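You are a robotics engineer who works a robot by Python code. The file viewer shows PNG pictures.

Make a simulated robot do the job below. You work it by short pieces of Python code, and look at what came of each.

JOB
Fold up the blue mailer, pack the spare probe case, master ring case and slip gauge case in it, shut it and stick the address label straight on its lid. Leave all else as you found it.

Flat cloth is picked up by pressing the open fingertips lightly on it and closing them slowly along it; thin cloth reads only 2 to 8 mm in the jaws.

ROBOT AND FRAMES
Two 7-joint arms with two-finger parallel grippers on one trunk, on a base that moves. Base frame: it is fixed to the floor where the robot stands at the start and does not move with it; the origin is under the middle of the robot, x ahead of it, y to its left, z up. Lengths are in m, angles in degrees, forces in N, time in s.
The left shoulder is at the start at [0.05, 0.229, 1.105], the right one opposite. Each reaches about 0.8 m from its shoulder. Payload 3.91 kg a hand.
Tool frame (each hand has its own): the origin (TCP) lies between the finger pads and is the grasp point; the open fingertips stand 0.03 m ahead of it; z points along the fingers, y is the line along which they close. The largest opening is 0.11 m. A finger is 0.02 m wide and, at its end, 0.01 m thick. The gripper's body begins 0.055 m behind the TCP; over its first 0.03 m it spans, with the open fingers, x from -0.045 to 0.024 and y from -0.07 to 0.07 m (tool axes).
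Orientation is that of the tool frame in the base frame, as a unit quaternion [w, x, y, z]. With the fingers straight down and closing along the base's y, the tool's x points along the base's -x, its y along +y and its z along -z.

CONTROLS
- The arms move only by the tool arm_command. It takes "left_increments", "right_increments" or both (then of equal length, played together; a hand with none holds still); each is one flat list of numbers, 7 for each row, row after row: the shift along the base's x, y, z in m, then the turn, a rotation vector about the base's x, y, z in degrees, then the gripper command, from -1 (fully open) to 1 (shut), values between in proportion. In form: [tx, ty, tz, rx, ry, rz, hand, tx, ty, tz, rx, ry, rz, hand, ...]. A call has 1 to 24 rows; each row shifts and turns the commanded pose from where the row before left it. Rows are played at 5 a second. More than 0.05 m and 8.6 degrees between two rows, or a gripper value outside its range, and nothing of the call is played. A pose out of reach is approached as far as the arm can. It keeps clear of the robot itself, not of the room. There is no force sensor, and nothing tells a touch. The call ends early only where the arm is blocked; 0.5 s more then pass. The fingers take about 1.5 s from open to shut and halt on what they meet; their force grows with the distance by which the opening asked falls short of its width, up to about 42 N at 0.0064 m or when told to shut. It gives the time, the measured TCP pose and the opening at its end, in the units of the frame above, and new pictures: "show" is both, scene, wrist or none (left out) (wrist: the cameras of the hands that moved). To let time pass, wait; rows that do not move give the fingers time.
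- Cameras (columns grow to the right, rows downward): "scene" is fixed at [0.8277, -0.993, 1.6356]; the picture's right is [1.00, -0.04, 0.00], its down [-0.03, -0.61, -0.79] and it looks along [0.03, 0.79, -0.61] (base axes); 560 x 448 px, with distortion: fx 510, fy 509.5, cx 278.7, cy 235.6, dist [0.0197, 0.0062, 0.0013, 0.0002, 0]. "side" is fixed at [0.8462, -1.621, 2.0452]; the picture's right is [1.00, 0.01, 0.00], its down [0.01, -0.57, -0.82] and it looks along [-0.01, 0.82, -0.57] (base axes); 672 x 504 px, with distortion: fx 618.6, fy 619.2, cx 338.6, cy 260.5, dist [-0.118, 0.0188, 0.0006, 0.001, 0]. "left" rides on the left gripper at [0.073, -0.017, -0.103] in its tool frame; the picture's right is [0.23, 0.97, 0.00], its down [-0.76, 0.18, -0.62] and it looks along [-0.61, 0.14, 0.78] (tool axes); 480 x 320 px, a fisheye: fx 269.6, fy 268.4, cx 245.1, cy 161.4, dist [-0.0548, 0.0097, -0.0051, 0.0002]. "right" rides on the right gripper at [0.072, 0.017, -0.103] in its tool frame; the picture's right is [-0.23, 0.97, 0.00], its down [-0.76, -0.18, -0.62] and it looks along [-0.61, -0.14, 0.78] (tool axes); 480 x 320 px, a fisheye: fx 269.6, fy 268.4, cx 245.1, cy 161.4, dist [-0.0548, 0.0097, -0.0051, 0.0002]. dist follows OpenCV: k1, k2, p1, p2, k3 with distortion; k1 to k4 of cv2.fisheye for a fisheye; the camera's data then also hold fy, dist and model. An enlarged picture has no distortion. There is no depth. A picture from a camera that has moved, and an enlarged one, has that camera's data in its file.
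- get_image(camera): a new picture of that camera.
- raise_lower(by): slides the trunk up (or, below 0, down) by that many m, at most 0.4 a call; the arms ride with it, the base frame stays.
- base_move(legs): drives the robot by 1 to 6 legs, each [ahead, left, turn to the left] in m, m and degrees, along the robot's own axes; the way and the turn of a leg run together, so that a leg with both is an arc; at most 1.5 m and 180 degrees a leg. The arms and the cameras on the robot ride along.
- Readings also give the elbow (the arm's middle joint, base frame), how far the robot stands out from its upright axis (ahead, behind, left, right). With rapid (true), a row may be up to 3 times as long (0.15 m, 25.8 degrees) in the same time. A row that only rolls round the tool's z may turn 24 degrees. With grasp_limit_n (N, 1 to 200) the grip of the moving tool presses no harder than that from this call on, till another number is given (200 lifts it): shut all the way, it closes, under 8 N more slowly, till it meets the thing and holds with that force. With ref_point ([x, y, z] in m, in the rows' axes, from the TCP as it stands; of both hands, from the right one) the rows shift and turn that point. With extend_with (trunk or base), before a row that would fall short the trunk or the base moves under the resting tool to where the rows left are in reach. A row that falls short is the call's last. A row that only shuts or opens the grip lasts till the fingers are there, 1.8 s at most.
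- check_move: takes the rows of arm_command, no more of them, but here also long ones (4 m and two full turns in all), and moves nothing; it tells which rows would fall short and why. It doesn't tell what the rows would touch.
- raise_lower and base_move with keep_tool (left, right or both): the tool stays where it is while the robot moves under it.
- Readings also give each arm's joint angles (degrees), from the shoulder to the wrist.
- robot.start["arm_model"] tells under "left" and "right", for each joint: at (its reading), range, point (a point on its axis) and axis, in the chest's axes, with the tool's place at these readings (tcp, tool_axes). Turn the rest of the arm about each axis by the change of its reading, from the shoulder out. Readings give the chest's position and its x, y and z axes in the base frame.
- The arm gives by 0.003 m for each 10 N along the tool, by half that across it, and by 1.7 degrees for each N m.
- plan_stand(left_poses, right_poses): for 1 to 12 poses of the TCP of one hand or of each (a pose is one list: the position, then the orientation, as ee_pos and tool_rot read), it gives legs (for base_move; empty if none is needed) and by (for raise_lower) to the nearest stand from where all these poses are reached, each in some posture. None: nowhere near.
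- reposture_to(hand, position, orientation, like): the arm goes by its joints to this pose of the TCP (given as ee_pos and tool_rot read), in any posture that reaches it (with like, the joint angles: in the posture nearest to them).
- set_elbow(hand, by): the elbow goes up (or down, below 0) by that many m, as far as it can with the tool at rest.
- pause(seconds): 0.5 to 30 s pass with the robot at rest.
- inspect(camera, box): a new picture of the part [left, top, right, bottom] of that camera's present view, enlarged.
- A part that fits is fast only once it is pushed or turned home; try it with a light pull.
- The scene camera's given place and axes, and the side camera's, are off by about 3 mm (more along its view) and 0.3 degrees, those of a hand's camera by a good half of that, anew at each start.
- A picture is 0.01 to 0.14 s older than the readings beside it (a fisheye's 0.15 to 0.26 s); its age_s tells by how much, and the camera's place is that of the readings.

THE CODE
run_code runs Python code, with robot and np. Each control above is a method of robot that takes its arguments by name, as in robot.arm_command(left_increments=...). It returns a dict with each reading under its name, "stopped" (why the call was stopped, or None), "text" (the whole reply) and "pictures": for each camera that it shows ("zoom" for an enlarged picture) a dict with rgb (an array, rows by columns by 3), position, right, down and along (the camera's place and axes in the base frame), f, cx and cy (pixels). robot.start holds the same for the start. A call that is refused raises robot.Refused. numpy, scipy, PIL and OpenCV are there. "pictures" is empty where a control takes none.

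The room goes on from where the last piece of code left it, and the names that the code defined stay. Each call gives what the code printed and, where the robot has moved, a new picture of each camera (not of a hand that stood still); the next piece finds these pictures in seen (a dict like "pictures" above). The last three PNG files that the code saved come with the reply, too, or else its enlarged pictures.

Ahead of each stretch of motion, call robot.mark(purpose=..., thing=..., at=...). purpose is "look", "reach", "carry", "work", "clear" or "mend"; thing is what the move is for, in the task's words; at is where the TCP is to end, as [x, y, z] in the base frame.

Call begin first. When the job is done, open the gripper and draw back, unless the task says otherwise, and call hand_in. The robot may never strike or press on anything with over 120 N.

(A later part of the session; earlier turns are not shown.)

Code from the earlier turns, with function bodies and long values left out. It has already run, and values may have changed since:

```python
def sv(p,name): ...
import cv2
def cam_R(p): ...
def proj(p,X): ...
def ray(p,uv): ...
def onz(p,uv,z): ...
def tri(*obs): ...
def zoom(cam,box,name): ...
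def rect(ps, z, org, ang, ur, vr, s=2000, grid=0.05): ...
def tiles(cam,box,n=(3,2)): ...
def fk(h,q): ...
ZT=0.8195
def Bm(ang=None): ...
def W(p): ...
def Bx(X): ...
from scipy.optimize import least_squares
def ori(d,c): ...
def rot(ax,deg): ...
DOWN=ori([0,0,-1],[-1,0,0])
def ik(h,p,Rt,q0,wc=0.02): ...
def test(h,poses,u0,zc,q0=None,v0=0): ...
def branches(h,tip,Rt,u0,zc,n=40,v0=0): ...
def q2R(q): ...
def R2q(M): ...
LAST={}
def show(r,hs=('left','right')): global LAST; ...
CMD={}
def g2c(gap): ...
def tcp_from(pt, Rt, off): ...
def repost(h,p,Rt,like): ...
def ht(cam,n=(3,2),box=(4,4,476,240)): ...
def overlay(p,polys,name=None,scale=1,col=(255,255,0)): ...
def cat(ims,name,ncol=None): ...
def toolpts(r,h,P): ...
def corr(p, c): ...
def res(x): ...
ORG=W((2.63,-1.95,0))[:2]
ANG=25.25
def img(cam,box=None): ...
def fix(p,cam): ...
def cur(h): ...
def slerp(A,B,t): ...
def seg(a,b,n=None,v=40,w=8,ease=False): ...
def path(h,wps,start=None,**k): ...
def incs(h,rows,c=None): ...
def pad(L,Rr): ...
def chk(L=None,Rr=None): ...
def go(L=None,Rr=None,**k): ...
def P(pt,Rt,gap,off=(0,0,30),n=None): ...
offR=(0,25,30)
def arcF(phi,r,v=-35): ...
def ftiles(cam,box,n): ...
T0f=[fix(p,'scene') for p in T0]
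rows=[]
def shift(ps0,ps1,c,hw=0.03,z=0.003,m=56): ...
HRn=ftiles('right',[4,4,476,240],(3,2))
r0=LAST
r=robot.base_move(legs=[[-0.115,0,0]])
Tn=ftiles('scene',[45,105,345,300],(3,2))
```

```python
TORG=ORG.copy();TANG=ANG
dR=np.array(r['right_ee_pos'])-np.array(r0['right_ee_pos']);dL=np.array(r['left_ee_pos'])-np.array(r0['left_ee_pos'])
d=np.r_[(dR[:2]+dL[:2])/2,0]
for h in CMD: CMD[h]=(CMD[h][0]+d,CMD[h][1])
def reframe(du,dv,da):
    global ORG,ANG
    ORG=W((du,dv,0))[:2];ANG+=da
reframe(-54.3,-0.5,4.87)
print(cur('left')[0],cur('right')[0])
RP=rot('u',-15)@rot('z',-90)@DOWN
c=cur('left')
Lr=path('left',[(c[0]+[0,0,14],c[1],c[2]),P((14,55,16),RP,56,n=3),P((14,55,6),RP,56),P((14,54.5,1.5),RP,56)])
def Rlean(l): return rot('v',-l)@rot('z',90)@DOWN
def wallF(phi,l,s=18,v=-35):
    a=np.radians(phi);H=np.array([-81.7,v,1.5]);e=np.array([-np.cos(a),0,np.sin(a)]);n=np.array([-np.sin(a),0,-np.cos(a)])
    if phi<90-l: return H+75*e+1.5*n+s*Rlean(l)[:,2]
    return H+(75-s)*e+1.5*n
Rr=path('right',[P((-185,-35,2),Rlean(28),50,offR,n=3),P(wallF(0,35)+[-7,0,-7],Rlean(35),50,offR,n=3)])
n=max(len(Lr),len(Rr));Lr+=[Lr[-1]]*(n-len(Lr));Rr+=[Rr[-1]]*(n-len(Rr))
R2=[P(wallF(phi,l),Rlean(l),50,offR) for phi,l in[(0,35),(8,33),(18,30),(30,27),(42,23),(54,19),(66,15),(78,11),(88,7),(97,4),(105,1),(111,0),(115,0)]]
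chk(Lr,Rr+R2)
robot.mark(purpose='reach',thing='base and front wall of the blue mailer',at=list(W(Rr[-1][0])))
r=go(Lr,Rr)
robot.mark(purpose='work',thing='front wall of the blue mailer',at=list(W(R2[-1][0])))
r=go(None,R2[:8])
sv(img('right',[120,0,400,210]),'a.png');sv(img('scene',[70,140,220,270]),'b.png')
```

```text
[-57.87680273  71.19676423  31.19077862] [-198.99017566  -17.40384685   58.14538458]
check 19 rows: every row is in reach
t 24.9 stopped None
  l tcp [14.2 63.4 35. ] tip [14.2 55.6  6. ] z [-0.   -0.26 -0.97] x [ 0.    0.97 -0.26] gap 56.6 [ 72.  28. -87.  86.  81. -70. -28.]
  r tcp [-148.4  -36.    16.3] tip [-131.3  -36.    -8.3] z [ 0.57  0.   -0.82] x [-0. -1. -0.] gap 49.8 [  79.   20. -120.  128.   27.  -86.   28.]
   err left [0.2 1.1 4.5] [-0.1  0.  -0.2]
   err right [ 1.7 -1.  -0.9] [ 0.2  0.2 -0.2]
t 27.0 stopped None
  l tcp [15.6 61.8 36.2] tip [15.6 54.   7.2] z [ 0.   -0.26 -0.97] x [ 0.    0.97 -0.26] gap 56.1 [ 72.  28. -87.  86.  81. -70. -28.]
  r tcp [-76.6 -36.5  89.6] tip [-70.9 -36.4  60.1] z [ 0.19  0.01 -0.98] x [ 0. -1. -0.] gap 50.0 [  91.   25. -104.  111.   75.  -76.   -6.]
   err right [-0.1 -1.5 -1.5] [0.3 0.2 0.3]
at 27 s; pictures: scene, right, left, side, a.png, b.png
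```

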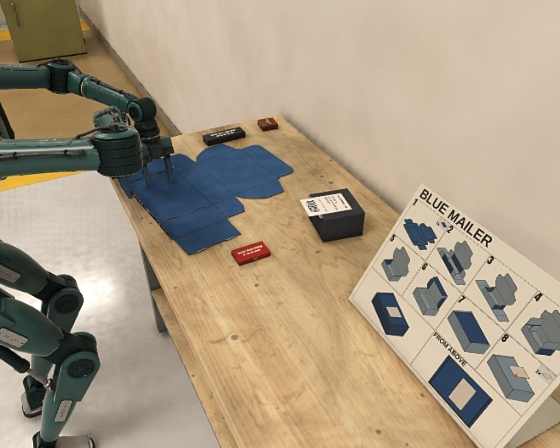

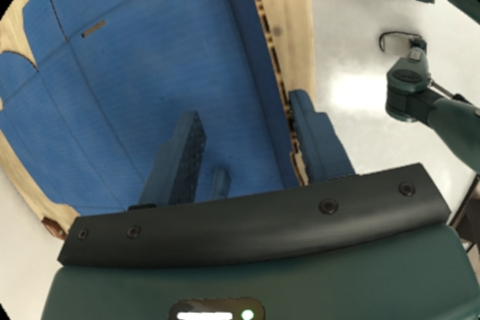

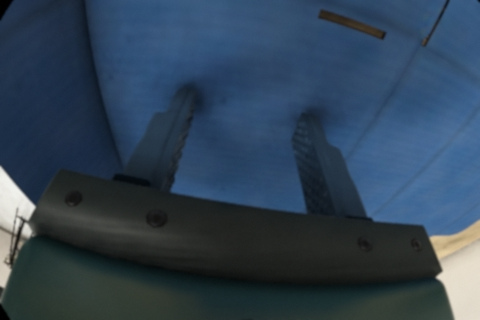

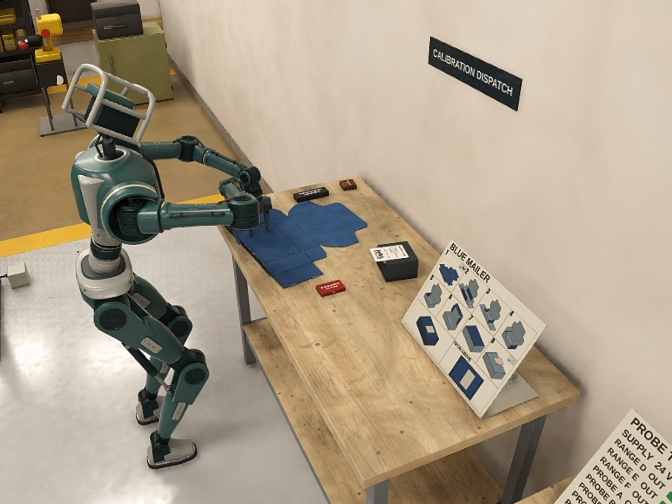

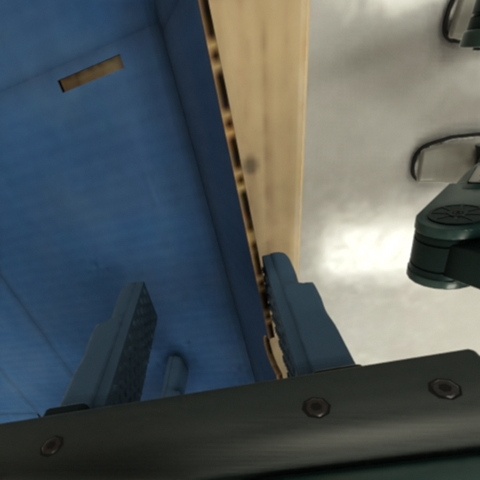

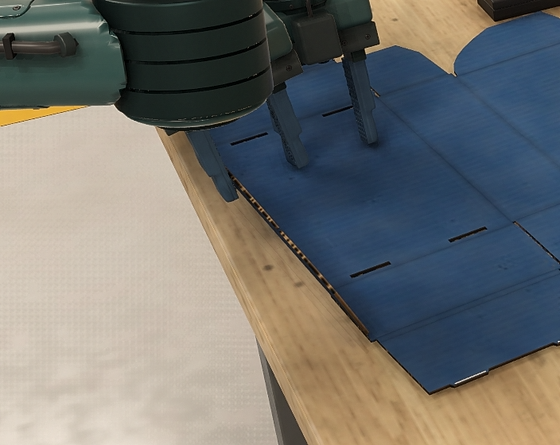

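```python
Tn=ftiles('scene',[85,105,345,300],(3,2))
rect(Tn,ZT+0.003,ORG,ANG,(-0.2,0.42),(-0.33,0.3),s=1600).save('a.png')
HRn=ftiles('right',[4,4,476,240],(3,2));HLn=ftiles('left',[4,4,476,240],(3,2))
cat([rect(HRn,ZT+0.003,ORG,ANG,(-0.14,0.12),(-0.2,0.15),s=2000,grid=0.02),rect(HLn,ZT+0.003,ORG,ANG,(-0.14,0.12),(-0.2,0.15),s=2000,grid=0.02)],'b.png')
```

```text
at 27 s; pictures: a.png, b.png
```

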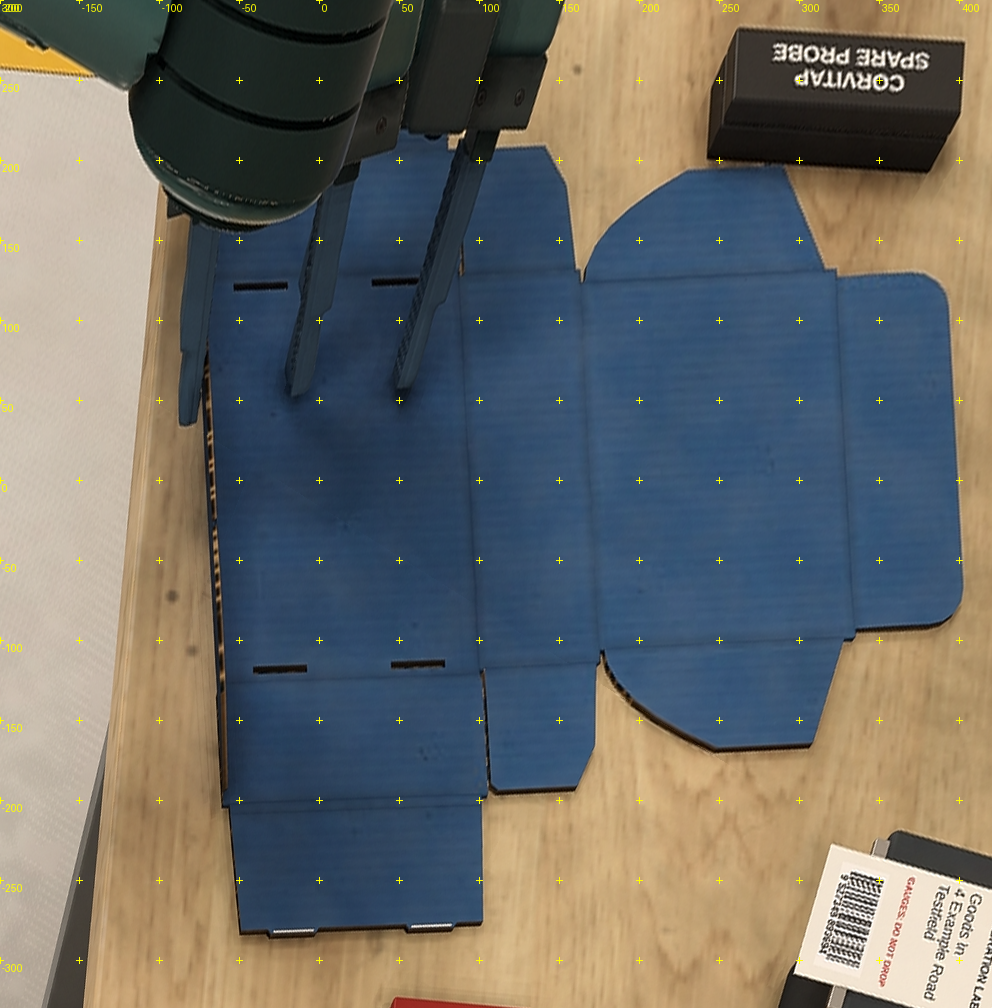

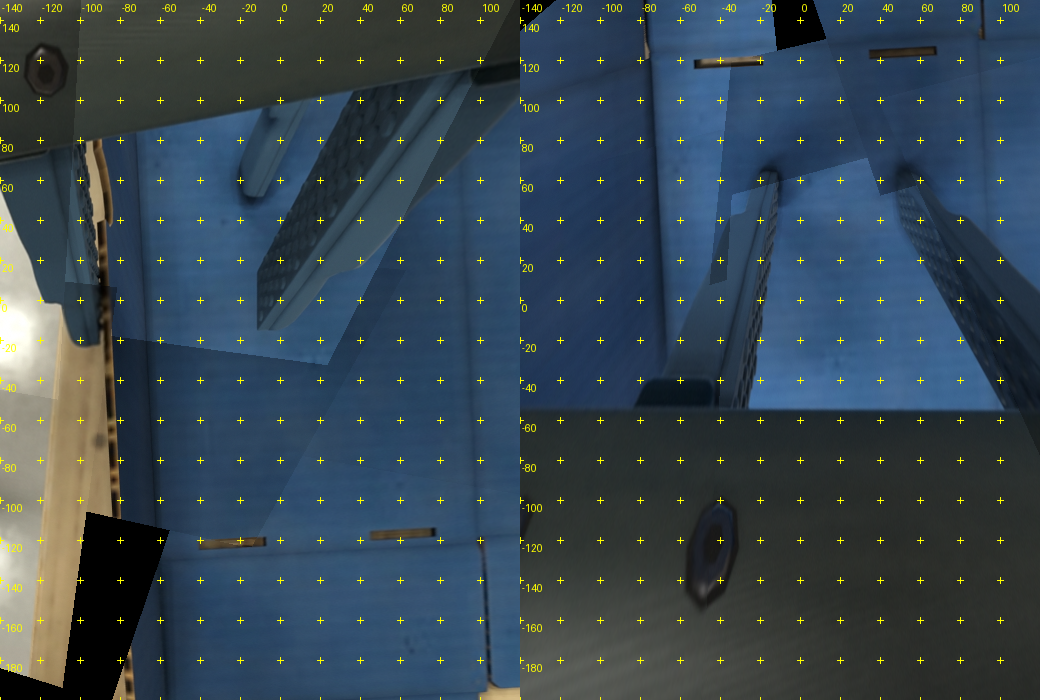

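```python
reframe(12.4,2.0,2.95)
print(cur('left')[0],cur('right')[0])
UH=81.7;VH=125.5;HZ=1.5
def T_(p=(0,0,0),Rm=np.eye(3)):
    T=np.eye(4);T[:3,:3]=Rm;T[:3,3]=p;return T
def hinge(T,p,ax,deg):
    Rm=rot(ax,deg);p=np.array(p,float);return T@T_(p-Rm@p,Rm)
def model(a,T0_=np.eye(4),z=3):
    g=lambda k:a.get(k,0);o={}
    def add(n,T,poly,zz=None):
        Pq=np.array([[x,y,z if zz is None else zz,1] for x,y in poly+[poly[0]]],float);o[n]=(T,(T@Pq.T).T[:,:3])
    add('base',T0_,[(-UH,-VH),(UH,-VH),(UH,VH),(-UH,VH)])
    for su in(-1,1):
        for s in(-1,1): add('slot%d%d'%(su,s),T0_,[(su*26.5,s*117.5),(su*60,s*117.5),(su*60,s*121.5),(su*26.5,s*121.5)])
    TF=hinge(T0_,(-UH,0,HZ),'v',g('F'));TB=hinge(T0_,(UH,0,HZ),'v',-g('B'))
    add('F',TF,[(-UH,-124),(-156.7,-124),(-156.7,124),(-UH,124)]);add('B',TB,[(UH,-124),(157,-124),(157,124),(UH,124)])
    TL=hinge(TB,(157,0,HZ),'v',-g('L'));add('L',TL,[(157,-115),(316,-115),(316,115),(157,115)])
    TT=hinge(TL,(316,0,HZ),'v',-g('T'));add('T',TT,[(316,-110.5),(365,-110.5),(379,-105),(385,-91),(385,91),(379,105),(365,110.5),(316,110.5)])
    for s,n in((-1,'r'),(1,'l')):
        for su,Tw,w in((-1,TF,'F'),(1,TB,'B')):
            add('E'+w+n,hinge(Tw,(0,s*122.5,HZ),'u',s*g('E'+w+n)),[(su*84.5,s*122.5),(su*84.5,s*196),(su*88,s*200),(su*139,s*200),(su*151,s*176),(su*154.5,s*122.5)])
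        TS=hinge(T0_,(0,s*VH,HZ),'u',s*g('S'+n));add('S'+n,TS,[(-83,s*VH),(-83,s*201.5),(83,s*201.5),(83,s*VH)])
        TM=hinge(TS,(0,s*201.5,HZ),'u',s*g('I'+n)/2);TI=hinge(TM,(0,s*208,HZ),'u',s*g('I'+n)/2)
        add('I'+n,TI,[(-79,s*208),(-76,s*282),(76,s*282),(79,s*208)])
        add('D'+n,hinge(TL,(0,s*115,HZ),'u',s*g('D'+n)),[(159,s*115),(165,s*134),(178,s*151),(198,s*166),(226,s*181),(286,s*181),(309,s*115)])
    return o
def wire(p,a,name=None,scale=1,only=None,z=3,T0_=np.eye(4)):
    return overlay(p,[[W(x) for x in v[1]] for k,v in model(a,T0_,z).items() if only is None or k in only],name,scale)
def pinchF(phi,r=70,v=-35,lean=None):
    a=np.radians(phi);return np.array([-UH-r*np.cos(a),v,HZ+r*np.sin(a)]),Rlean(90-phi if lean is None else lean)
p,Rt=pinchF(58,70)
Rr=path('right',[(p,Rt,g2c(50),4)])
robot.mark(purpose='reach',thing='front wall of the blue mailer',at=list(W(p)))
r=go(None,Rr)
pr=img('right',[120,0,400,210]);ps=img('scene',[90,140,220,270])
cat([wire(pr,{'F':58}),wire(ps,{'F':58})],'a.png')
```

```text
[ 4.69936381 60.10236718 30.47777479] [-90.69599117 -32.37528196  91.0989536 ]
t 28.2 stopped None
  l tcp [ 4.2 60.4 35.8] tip [ 3.8 52.6  6.8] z [-0.01 -0.26 -0.97] x [ 0.05  0.96 -0.26] gap 56.8 [ 72.  28. -88.  86.  82. -69. -28.]
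  r tcp [-118.   -35.6   58.5] tip [-101.9  -35.6   33.1] z [ 0.53  0.   -0.85] x [-0. -1. -0.] gap 49.2 [  87.   25. -114.  126.   39.  -77.   16.]
   err right [ 0.8 -0.6 -2.4] [ 0.1 -0.3 -0. ]
at 28 s; pictures: scene, right, side, a.png
```

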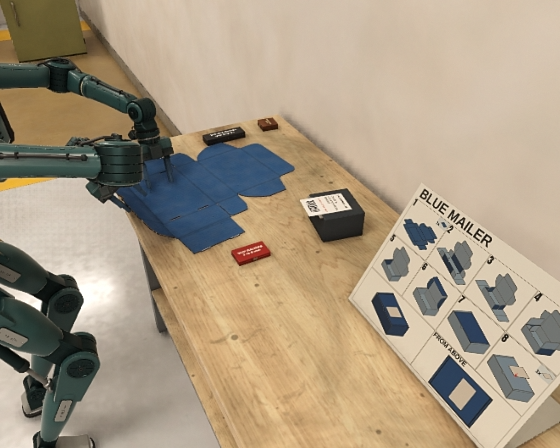

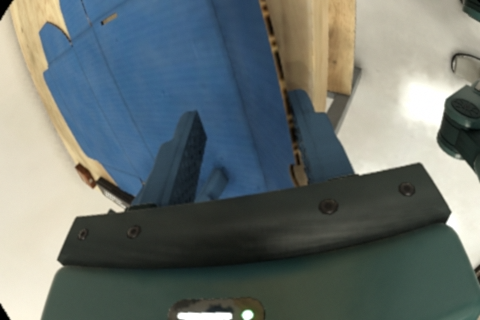

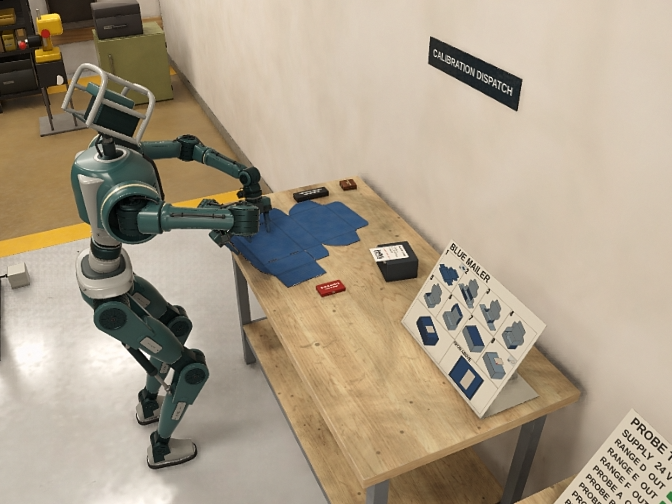

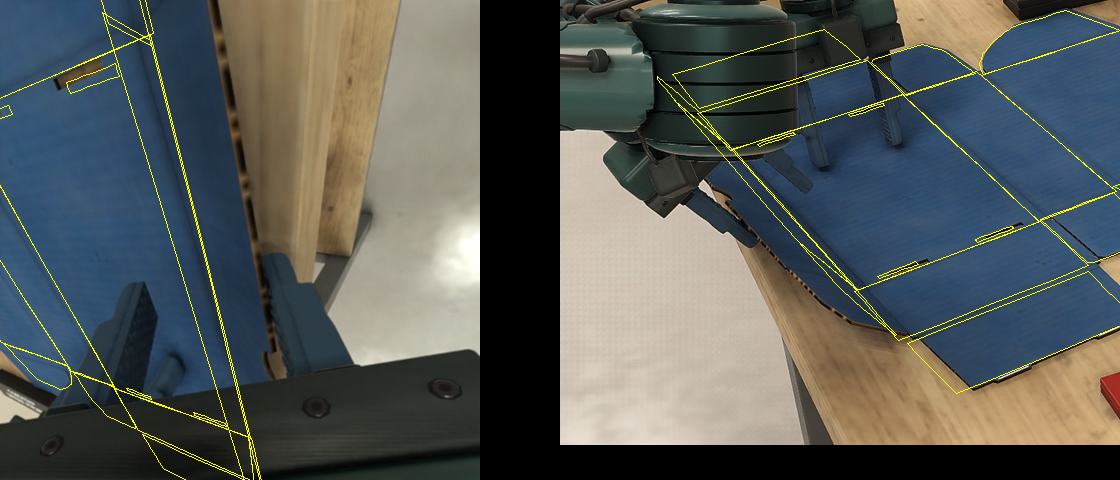

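```python
def track(ps,feats,hw=0.022,m=40,apply=True):
    A=[];Bq=[]
    for c in feats:
        ur=(c[0]/1000-hw,c[0]/1000+hw);vr=(c[1]/1000-hw,c[1]/1000+hw)
        a=np.asarray(rect(T0f,ZT+0.003,TORG,TANG,ur,vr,s=4000,grid=0)).astype(np.float32)
        b=np.asarray(rect(ps,ZT+0.003,ORG,ANG,ur,vr,s=4000,grid=0)).astype(np.float32)
        rs=cv2.matchTemplate(b,a[m:-m,m:-m],cv2.TM_CCOEFF_NORMED);_,mx,_,l=cv2.minMaxLoc(rs)
        d=((l[0]-m)/4,-(l[1]-m)/4);print(c,d,round(mx,2))
        if mx>0.8:A.append(c);Bq.append(np.add(c,d))
    A=np.array(A,float);Bq=np.array(Bq)
    s=least_squares(lambda x:((rot('z',x[2])[:2,:2]@A.T).T+x[:2]-Bq).ravel(),[0,0,0],loss='soft_l1');print('fit',np.round(s.x,2),np.round(np.abs(s.fun).max(),1))
    if apply: reframe(*s.x)
Tn=ftiles('scene',[85,105,345,300],(3,2))
track(Tn,[(-76,-282),(76,-282),(143,-195),(380,-105),(380,105),(285,-180),(157,-118),(157,118),(57,-119)])
pr=img('right',[120,0,400,210]);ps=img('scene',[90,140,220,270])
cat([wire(pr,{'F':36}),wire(ps,{'F':36})],'a.png')
rect(Tn,ZT+0.003,ORG,ANG,(-0.2,0.42),(-0.33,0.3),s=1600).save('b.png')
```

```text
(-76, -282) (10.0, -2.75) 0.88
(76, -282) (10.0, 0.0) 0.92
(143, -195) (10.0, 1.75) 0.97
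(380, -105) (7.75, 6.25) 0.96
(380, 105) (4.25, 6.25) 0.99
(285, -180) (10.0, 5.0) 0.98
(157, -118) (9.0, 2.5) 0.96
(157, 118) (3.5, 2.0) 0.96
(57, -119) (8.75, -0.25) 0.98
fit [ 6.03 -1.02  1.09] 1.4
at 28 s; pictures: a.png, b.png
```

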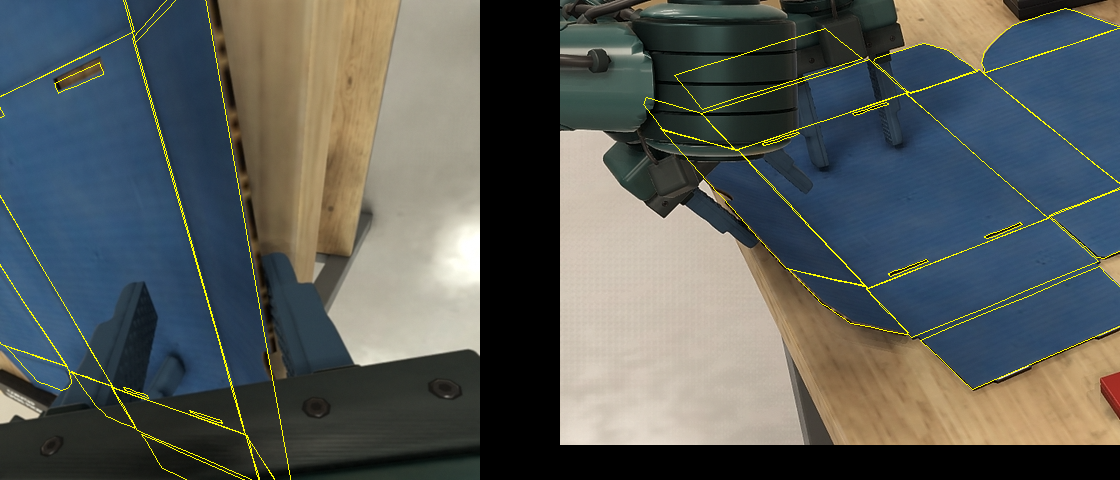

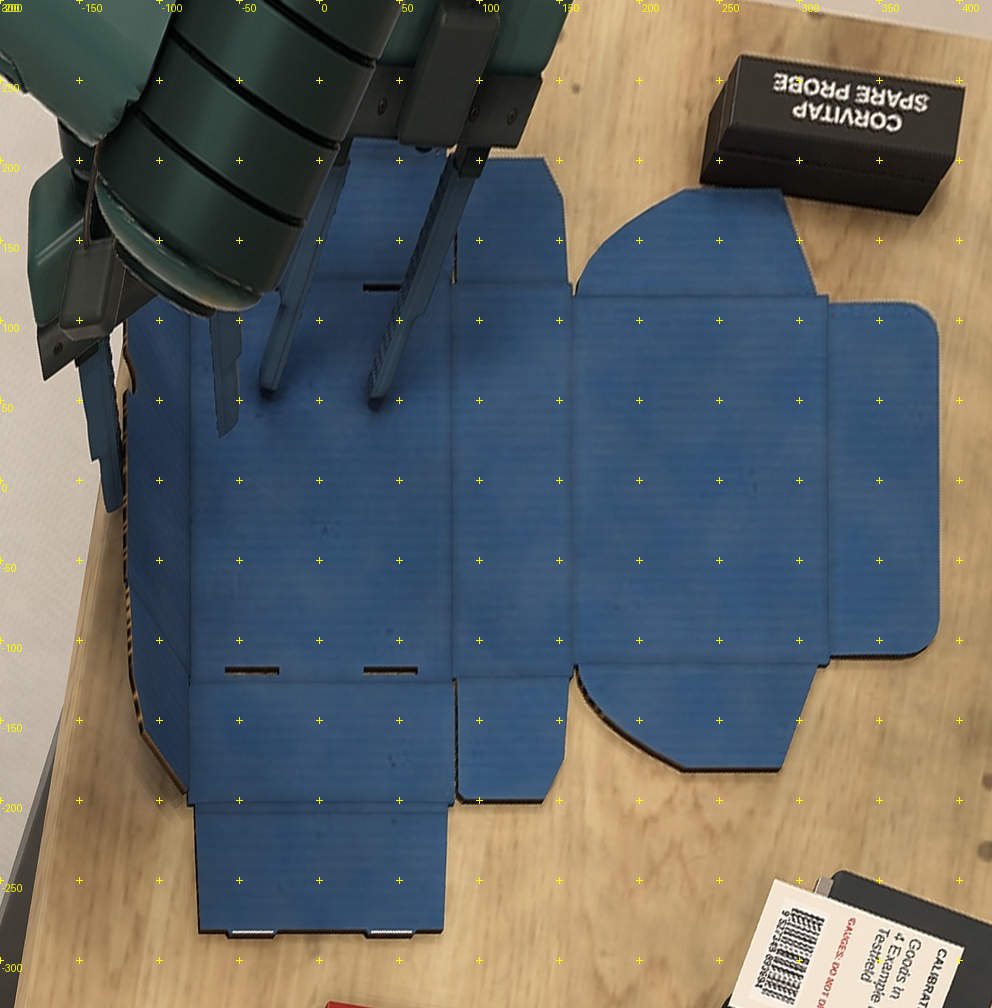

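```python
p,Rt=pinchF(46,70)
Rr=path('right',[(p,Rt,g2c(25),2),(p,Rt,1.0,2),(p,Rt,1.0,1)])
robot.mark(purpose='reach',thing='front wall of the blue mailer',at=list(W(p)))
r=go(None,Rr)
pr=img('right',[120,0,400,210]);ps=img('scene',[90,140,220,270])
cat([wire(pr,{'F':46}),wire(ps,{'F':46})],'a.png')
def toT(p): # box coords -> table frame coords
    X=W(p);return Bm(TANG).T@(X-np.r_[TORG,ZT])*1000
def fromT(p): return Bx(np.r_[TORG,ZT]+Bm(TANG)@np.array(p,float)/1000)
print(toT((0,0,0)),ANG-TANG, toT(Bx(list(LAST['robot x, y, heading'][:2])+[0])))
```

```text
t 30.8 stopped None
  l tcp [-0.7 61.4 35.8] tip [-1.2 53.6  6.8] z [-0.02 -0.26 -0.97] x [ 0.07  0.96 -0.26] gap 56.6 [ 72.  28. -88.  86.  82. -69. -28.]
  r tcp [-129.2  -36.1   51.9] tip [-108.3  -36.1   30.4] z [ 0.7  -0.   -0.72] x [-0. -1. -0.] gap 2.3 [  83.   24. -120.  129.   20.  -84.   23.]
   err right [ 1.1 -1.1  0. ] [ 0.1 -0.2 -0.1]
[-36.00093141   2.35928665   0.        ] 8.910174228497162 [-541.55719399    7.25473732 -819.5       ]
at 31 s; pictures: scene, right, side, a.png
```

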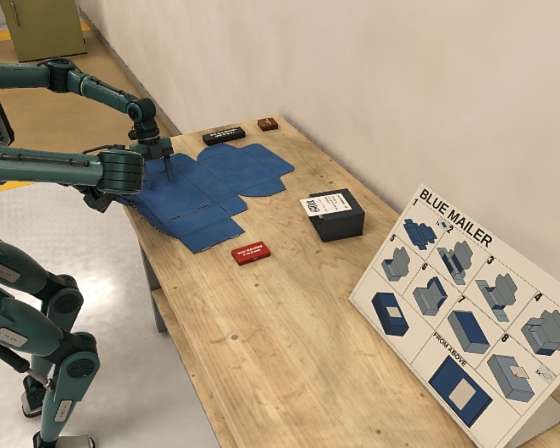

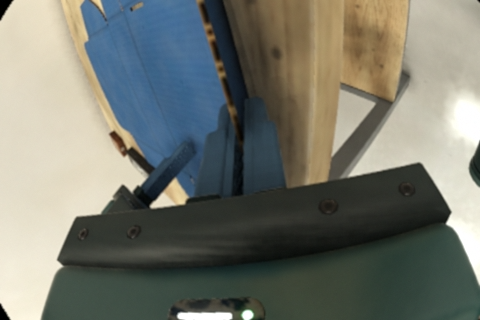

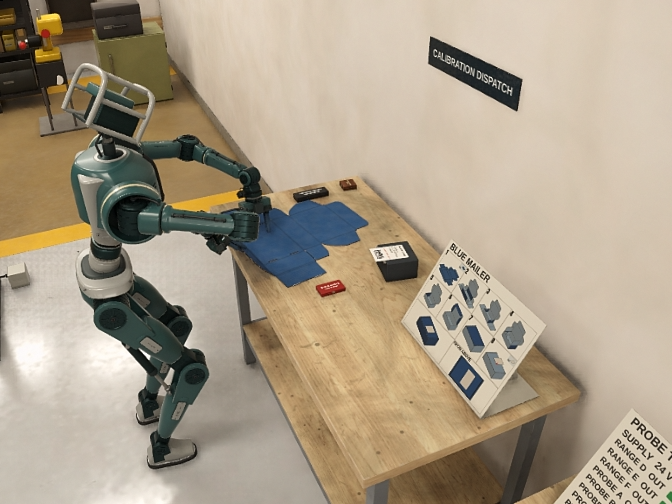

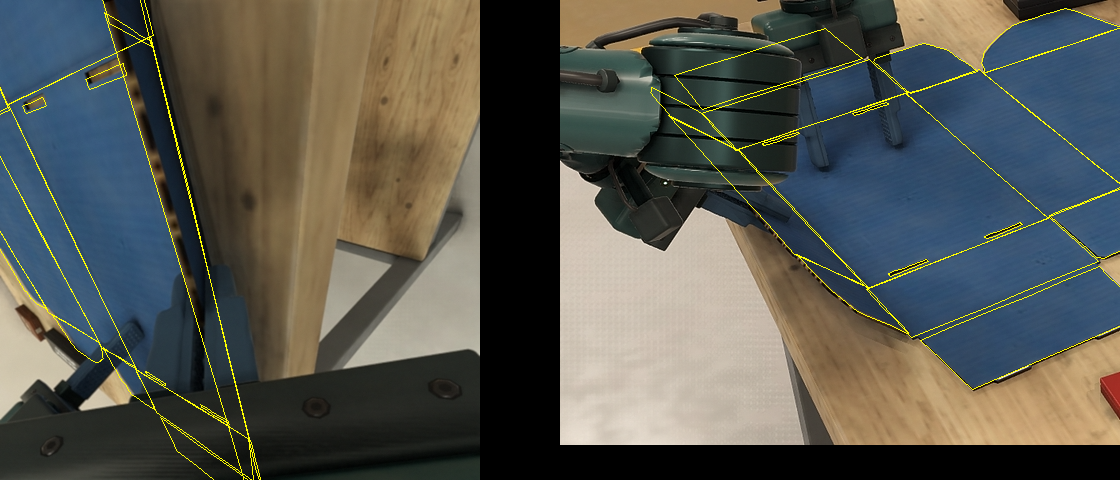

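```python
def simp(h,rows,q0=None,Tb=np.eye(4),every=1,ch=None,quiet=False):
    q=np.array(LAST[h+'_joint angles']) if q0 is None else np.array(q0)
    c=np.array(LAST['chest position']) if ch is None else ch;A=np.array(LAST['chest axes']).T
    for i,row in enumerate(rows):
        p=Tb[:3,:3]@row[0]+Tb[:3,3];Rt=Tb[:3,:3]@row[1]
        q,e,er=ik(h,A.T@(W(p)-c),A.T@Bm()@Rt,q)
        if not quiet and(i%every==0 or e>1 or i==len(rows)-1): print('  %d e %.0f %.0f'%(i,e,er),np.round(q),'elbow',np.round(Bx(c+A@fk(h,q)[2][3])))
    return q
def Tt(u,v,yaw): return T_(fromT((u,v,0)),rot('z',TANG+yaw-ANG))
def app(T,row): return (T[:3,:3]@np.array(row[0])+T[:3,3],T[:3,:3]@row[1])+tuple(row[2:])
def earL(diag,rad=48,vv=160):
    d=np.array([-np.sin(np.radians(diag)),-np.cos(np.radians(diag)),0]);Rt=ori(d,[-1,0,0])
    return (np.array([UH+rad,vv,HZ])-30*d,Rt,1.0)
def TBw(tilt,B): return hinge(hinge(np.eye(4),(-UH,0,HZ),'v',-tilt),(UH,0,HZ),'v',-B)
for (u,v,yaw,tilt,diag) in[(-55,0,15,25,30),(-45,-30,20,28,30),(-60,0,9,30,25)]:
    print(u,v,yaw,tilt,diag);Tb=Tt(u,v,yaw)
    simp('left',[app(TBw(t,B),earL(diag,40)) for t,B in[(tilt,0),(15,35),(5,70),(3,100),(3,130),(0,90)]],Tb=Tb)
    simp('right',[pinchF(f) for f in(70,100,130,90,90-tilt-10)],Tb=Tb)
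```

```text
-55 0 15 25 30
  0 e 0 0 [  59.   27.  -51.   30.  131. -102.  -38.] elbow [-146.  385.  210.]
  1 e 0 0 [ 52.  36. -47.  53. 124. -87. -50.] elbow [-176.  434.  195.]
  2 e 0 0 [ 41.  44. -42.  73. 116. -70. -63.] elbow [-216.  473.  179.]
  3 e 0 0 [ 28.  51. -37.  93. 106. -49. -77.] elbow [-266.  509.  170.]
  4 e 0 0 [  11.   51.  -30.  104.  100.  -29. -102.] elbow [-320.  522.  150.]
  5 e 0 0 [ 32.  46. -37.  84. 109. -60. -71.] elbow [-246.  488.  164.]
  0 e 0 0 [  88.   30. -108.  122.   57.  -72.   -6.] elbow [-234. -337.  328.]
  1 e 0 0 [ 84.  20. -98.  91.  92. -86. -35.] elbow [-207. -290.  310.]
  2 e 0 0 [  78.   -2.  -99.   40.  107. -111.  -61.] elbow [-182. -171.  277.]
  3 e 0 0 [ 80.  25. -93. 103.  79. -85. -27.] elbow [-223. -314.  293.]
  4 e 0 0 [ 69.  36. -99. 131.  28. -82.  -4.] elbow [-270. -357.  246.]
-45 -30 20 28 30
  0 e 0 0 [ 51.  36. -51.  55. 134. -85. -30.] elbow [-176.  432.  194.]
  1 e 0 0 [ 47.  40. -48.  65. 125. -75. -44.] elbow [-192.  452.  188.]
  2 e 0 0 [ 39.  46. -45.  82. 114. -59. -55.] elbow [-226.  483.  178.]
  3 e 0 0 [ 29.  52. -44. 100.  99. -39. -65.] elbow [-265.  514.  177.]
  4 e 0 0 [ 16.  54. -42. 110.  75. -17. -74.] elbow [-306.  526.  163.]
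  5 e 0 0 [ 30.  47. -39.  91. 103. -51. -61.] elbow [-254.  492.  161.]
  0 e 0 0 [  90.   38. -110.  122.   59.  -66.  -18.] elbow [-261. -371.  337.]
  1 e 0 0 [  86.   24. -101.   91.   94.  -85.  -44.] elbow [-216. -309.  322.]
  2 e 0 0 [  79.   -1. -103.   39.  107. -111.  -70.] elbow [-181. -179.  284.]
  3 e 0 0 [ 82.  31. -95. 103.  81. -83. -37.] elbow [-237. -338.  303.]
  4 e 0 0 [ 65.  48. -96. 133.  24. -72. -14.] elbow [-320. -399.  248.]
-60 0 9 30 25
  0 e 0 0 [  60.   27.  -50.   32.  131. -102.  -41.] elbow [-142.  383.  215.]
  1 e 0 0 [ 56.  30. -48.  40. 125. -92. -57.] elbow [-156.  401.  202.]
  2 e 0 0 [ 45.  38. -43.  62. 119. -77. -72.] elbow [-196.  445.  177.]
  3 e 0 0 [ 31.  44. -35.  82. 114. -60. -90.] elbow [-248.  482.  156.]
  4 e 0 0 [  14.   43.  -23.   93.  110.  -47. -119.] elbow [-306.  488.  124.]
  5 e 0 0 [ 35.  39. -34.  72. 112. -70. -81.] elbow [-227.  457.  152.]
  0 e 0 0 [  86.   27. -107.  122.   57.  -76.    3.] elbow [-225. -323.  322.]
  1 e 0 0 [ 82.  21. -96.  93.  91. -86. -27.] elbow [-209. -291.  303.]
  2 e 0 0 [  77.    1.  -96.   46.  109. -109.  -52.] elbow [-184. -191.  273.]
  3 e 0 0 [ 79.  25. -93. 104.  79. -85. -19.] elbow [-221. -310.  290.]
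  4 e 0 0 [  68.   30. -105.  132.   19.  -91.    9.] elbow [-253. -332.  238.]
at 31 s; pictures: none, as the robot has not moved
```

```python
Tb=Tt(-60,-35,12)
def Tint(A,B,t): return T_(A[:3,3]+(B[:3,3]-A[:3,3])*t,slerp(A[:3,:3],B[:3,:3],t))
TILT=28
eL=app(Tb@TBw(TILT,0),earL(28,42))
wait=(eL[0]-eL[1][:,2]*80,eL[1],g2c(70))
c=cur('left')
Lr=path('left',[(c[0]+[0,6,30],c[1],c[2],2)])
mid=(np.array([45,170,150.]),slerp(c[1],wait[1],0.45),g2c(70))
Lr+=path('left',[mid,wait],start=Lr[-1])
Rr=[cur('right')]*2
phis=[48,52,57,63,70,77,84,91,98,105,112,118,123,127,130]
for i,f in enumerate(phis):
    t=min(1,(i+1)/8);t=t*t*(3-2*t)
    Rr.append(app(Tint(np.eye(4),Tb,t),pinchF(f)+(1.0,)))
print(len(Lr),len(Rr),np.round(wait[0]));chk(Lr,Rr)
```

```text
13 17 [102. 231. 122.]
check 17 rows: left hand would fall short: row 13 (row 13: joint 4, 6 at its end (1 is at the shoulder); short by 0.006 m and 3.0 degrees; the last pose is in reach with the trunk moved by -0.05 m; with extend_with the robot looks for a place from which the rows are in reach)
at 31 s; pictures: scene, side
```

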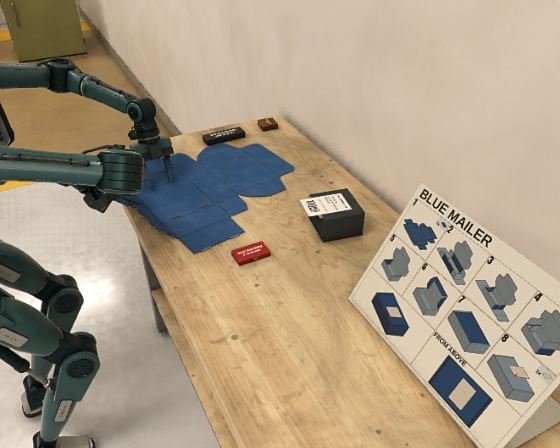

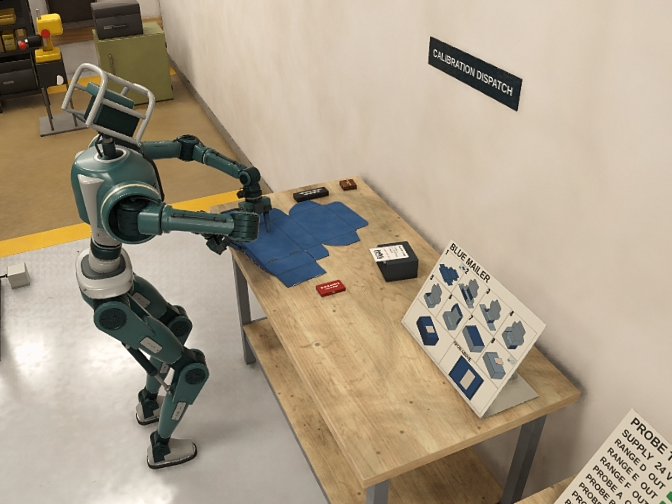

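```python
Tb=Tt(-60,-45,15);TILT=30
eL=app(Tb@TBw(TILT,0),earL(28,42))
w0=earL(18,42);wait=app(Tb@TBw(TILT,0),(w0[0]+[8,72,0],w0[1],g2c(70)))
c=cur('left')
Lr=path('left',[(c[0]+[0,6,30],c[1],c[2],2)])
mid=(np.array([35,150,140.]),slerp(c[1],wait[1],0.45),g2c(70))
Lr+=path('left',[mid,wait],start=Lr[-1])
Rr=[cur('right')]*2
for i,f in enumerate(phis):
    t=min(1,(i+1)/8);t=t*t*(3-2*t)
    Rr.append(app(Tint(np.eye(4),Tb,t),pinchF(f)+(1.0,)))
rc=chk(Lr+[eL],Rr)
if 'every row' in rc['text']:
    robot.mark(purpose='work',thing='front wall of the blue mailer',at=list(W(Rr[-1][0])))
    r=go(Lr,Rr)
    reframe(Tb[0,3],Tb[1,3],np.degrees(np.arctan2(Tb[1,0],Tb[0,0])))
    ps=img('scene',[90,110,330,280]);pl=img('left')
    cat([wire(ps,{'F':130},scale=1.5),wire(pl,{'F':130},scale=1.5)],'a.png')
```

```text
check 17 rows: every row is in reach
t 34.5 stopped None
  l tcp [ 51.5 228.5 117.6] tip [ 46.6 199.2 113.1] z [-0.16 -0.97 -0.15] x [-0.85  0.22 -0.48] gap 69.7 [ 49.  47. -55.  62. 148. -81. -38.]
  r tcp [-60.9 -83.4  56. ] tip [-80.  -85.3  32.9] z [-0.64 -0.06 -0.77] x [ 0.1 -1.  -0. ] gap 2.3 [  84.    6. -110.   50.  118. -105.  -62.]
   err left [-0.3  0.7  4.8] [-0.3 -0.4  0.1]
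   err right [ 2.9 -1.7  0.9] [ 0.2 -0.3 -0.4]
at 35 s; pictures: scene, right, left, side, a.png
```

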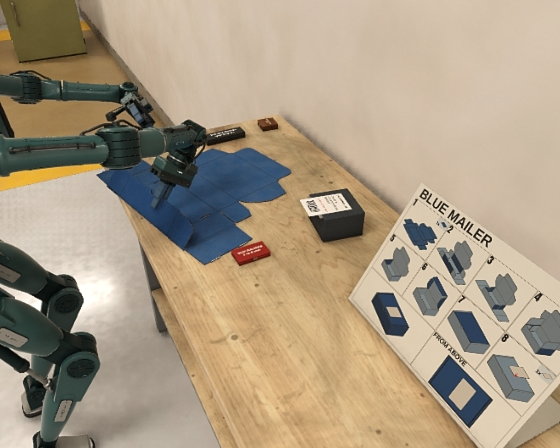

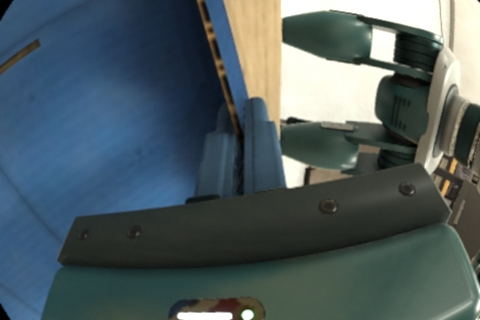

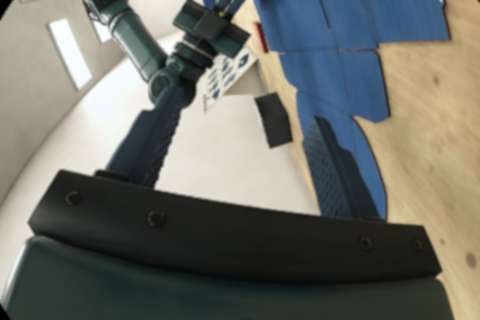

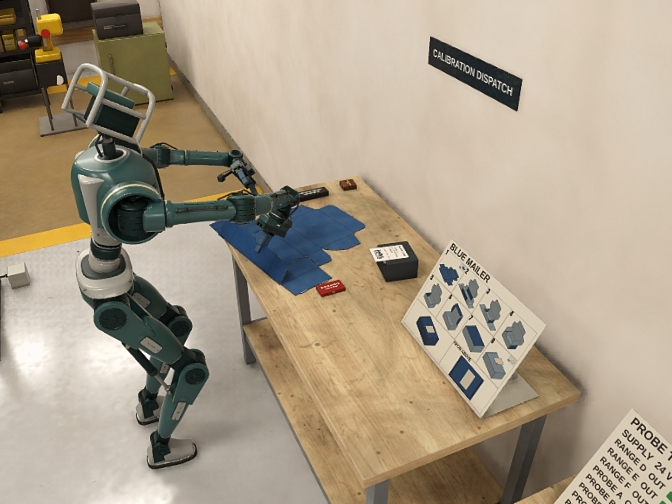

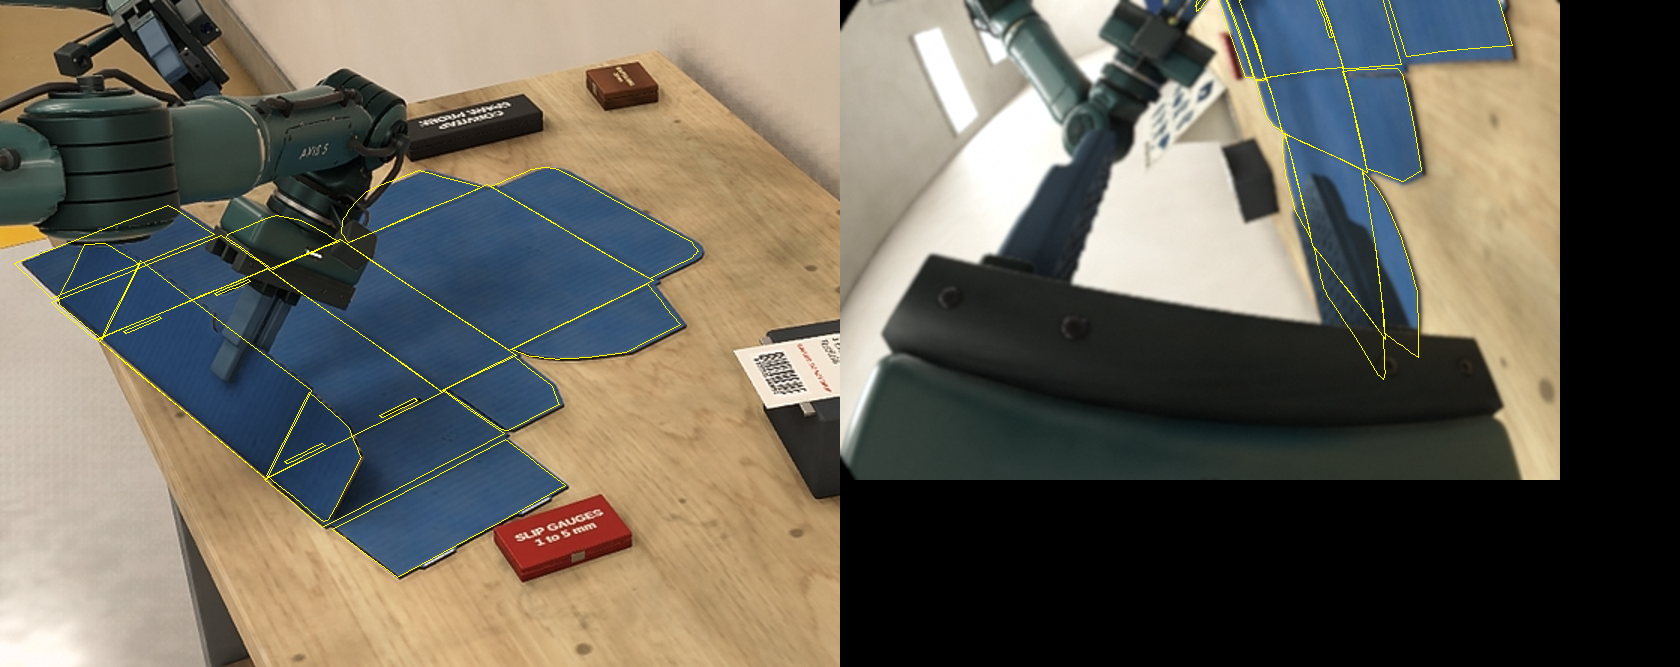

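```python
def sync(h): CMD[h]=(np.array(LAST[h+'_ee_pos']),q2R(LAST[h+'_tool_rot']))
sync('left')
Rr=[pinchF(f)+(1.0,) for f in(124,116,108,101)]+[pinchF(95)+(g2c(20),),pinchF(90)+(g2c(40),),pinchF(88)+(g2c(40),)]
robot.mark(purpose='work',thing='front wall of the blue mailer',at=list(W(Rr[-1][0])))
r=go(None,Rr)
Tn=ftiles('scene',[85,105,345,300],(3,2))
track(Tn,[(-76,-282),(143,-195),(380,-105),(380,105),(285,-180),(157,-118),(285,180),(57,-119)])
pr=img('right',[120,0,400,210]);ps=img('scene',[90,140,250,280])
cat([wire(pr,{'F':90}),wire(ps,{'F':90})],'a.png')
```

```text
t 36.2 stopped None
  l tcp [110.8 261.2 117.6] tip [102.9 232.6 113.1] z [-0.27 -0.95 -0.15] x [-0.82  0.31 -0.48] gap 69.7 [ 48.  47. -55.  62. 148. -81. -38.]
  r tcp [-81.  -35.3  71. ] tip [-80.  -35.2  41. ] z [ 0.03  0.   -1.  ] x [ 0. -1. -0.] gap 39.8 [  97.   31. -115.  109.   87.  -67.  -27.]
   err right [ 3.1 -0.3 -0.5] [0.1 0.  0.2]
(-76, -282) (1.5, -2.0) 0.98
(143, -195) (2.75, -2.75) 0.97
(380, -105) (2.25, -5.0) 0.95
(380, 105) (4.0, -4.75) 0.97
(285, -180) (3.25, -3.5) 0.98
(157, -118) (2.5, -3.5) 0.93
(285, 180) (5.0, -4.75) 0.9
(57, -119) (3.0, -3.0) 0.95
fit [ 3.59 -2.41 -0.36] 0.8
at 36 s; pictures: scene, right, side, a.png
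```

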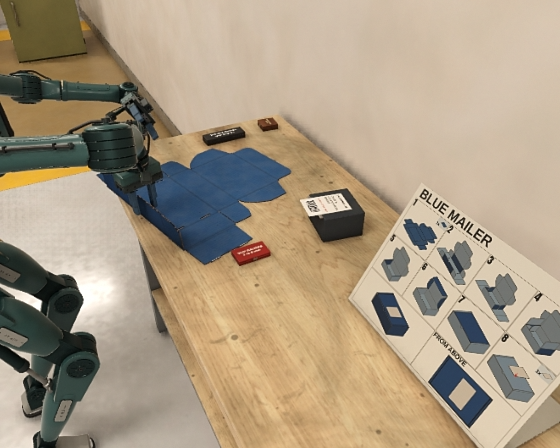

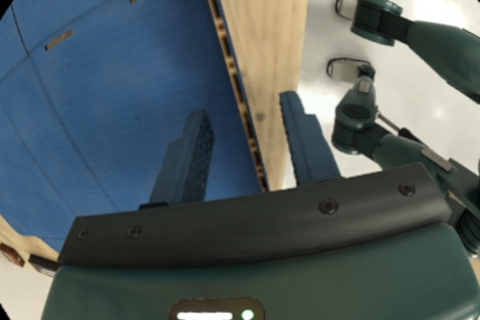

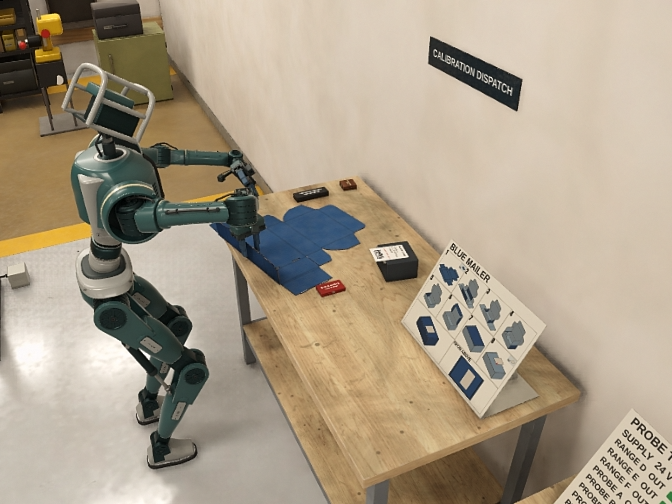

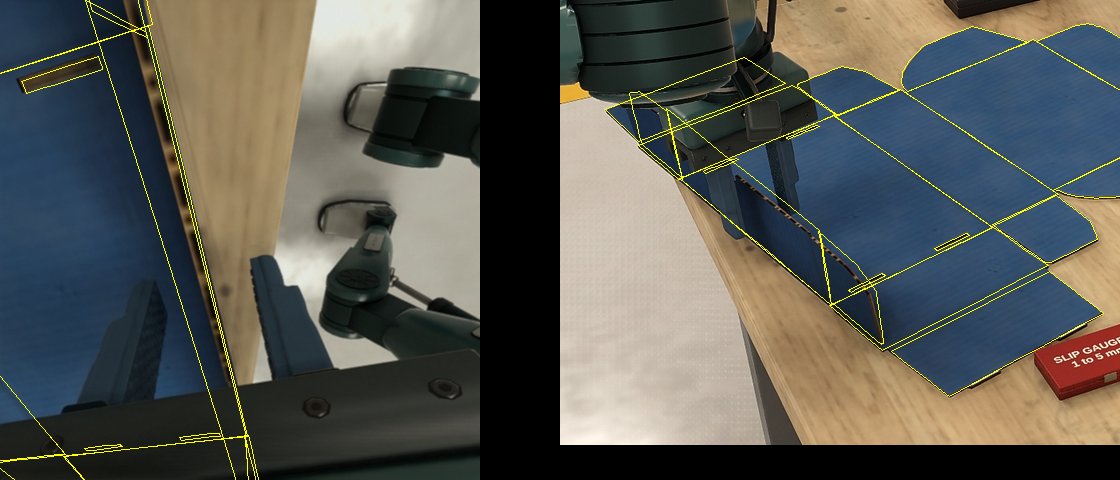

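```python
sync('right')
def edgeF(f): 
    T=model({'F':f})['F'][0];return [W((T@[-156.7,v,1.5,1])[:3]) for v in(-124,124)]
pr=img('right',[170,0,330,200])
I=overlay(pr,[edgeF(f) for f in(80,84,88)],scale=1.6)
cat([I,wire(img('scene',[140,200,210,270]),{'F':84},scale=1.6,only=['F','EFr'])],'a.png')
```

```text
at 36 s; pictures: a.png
```

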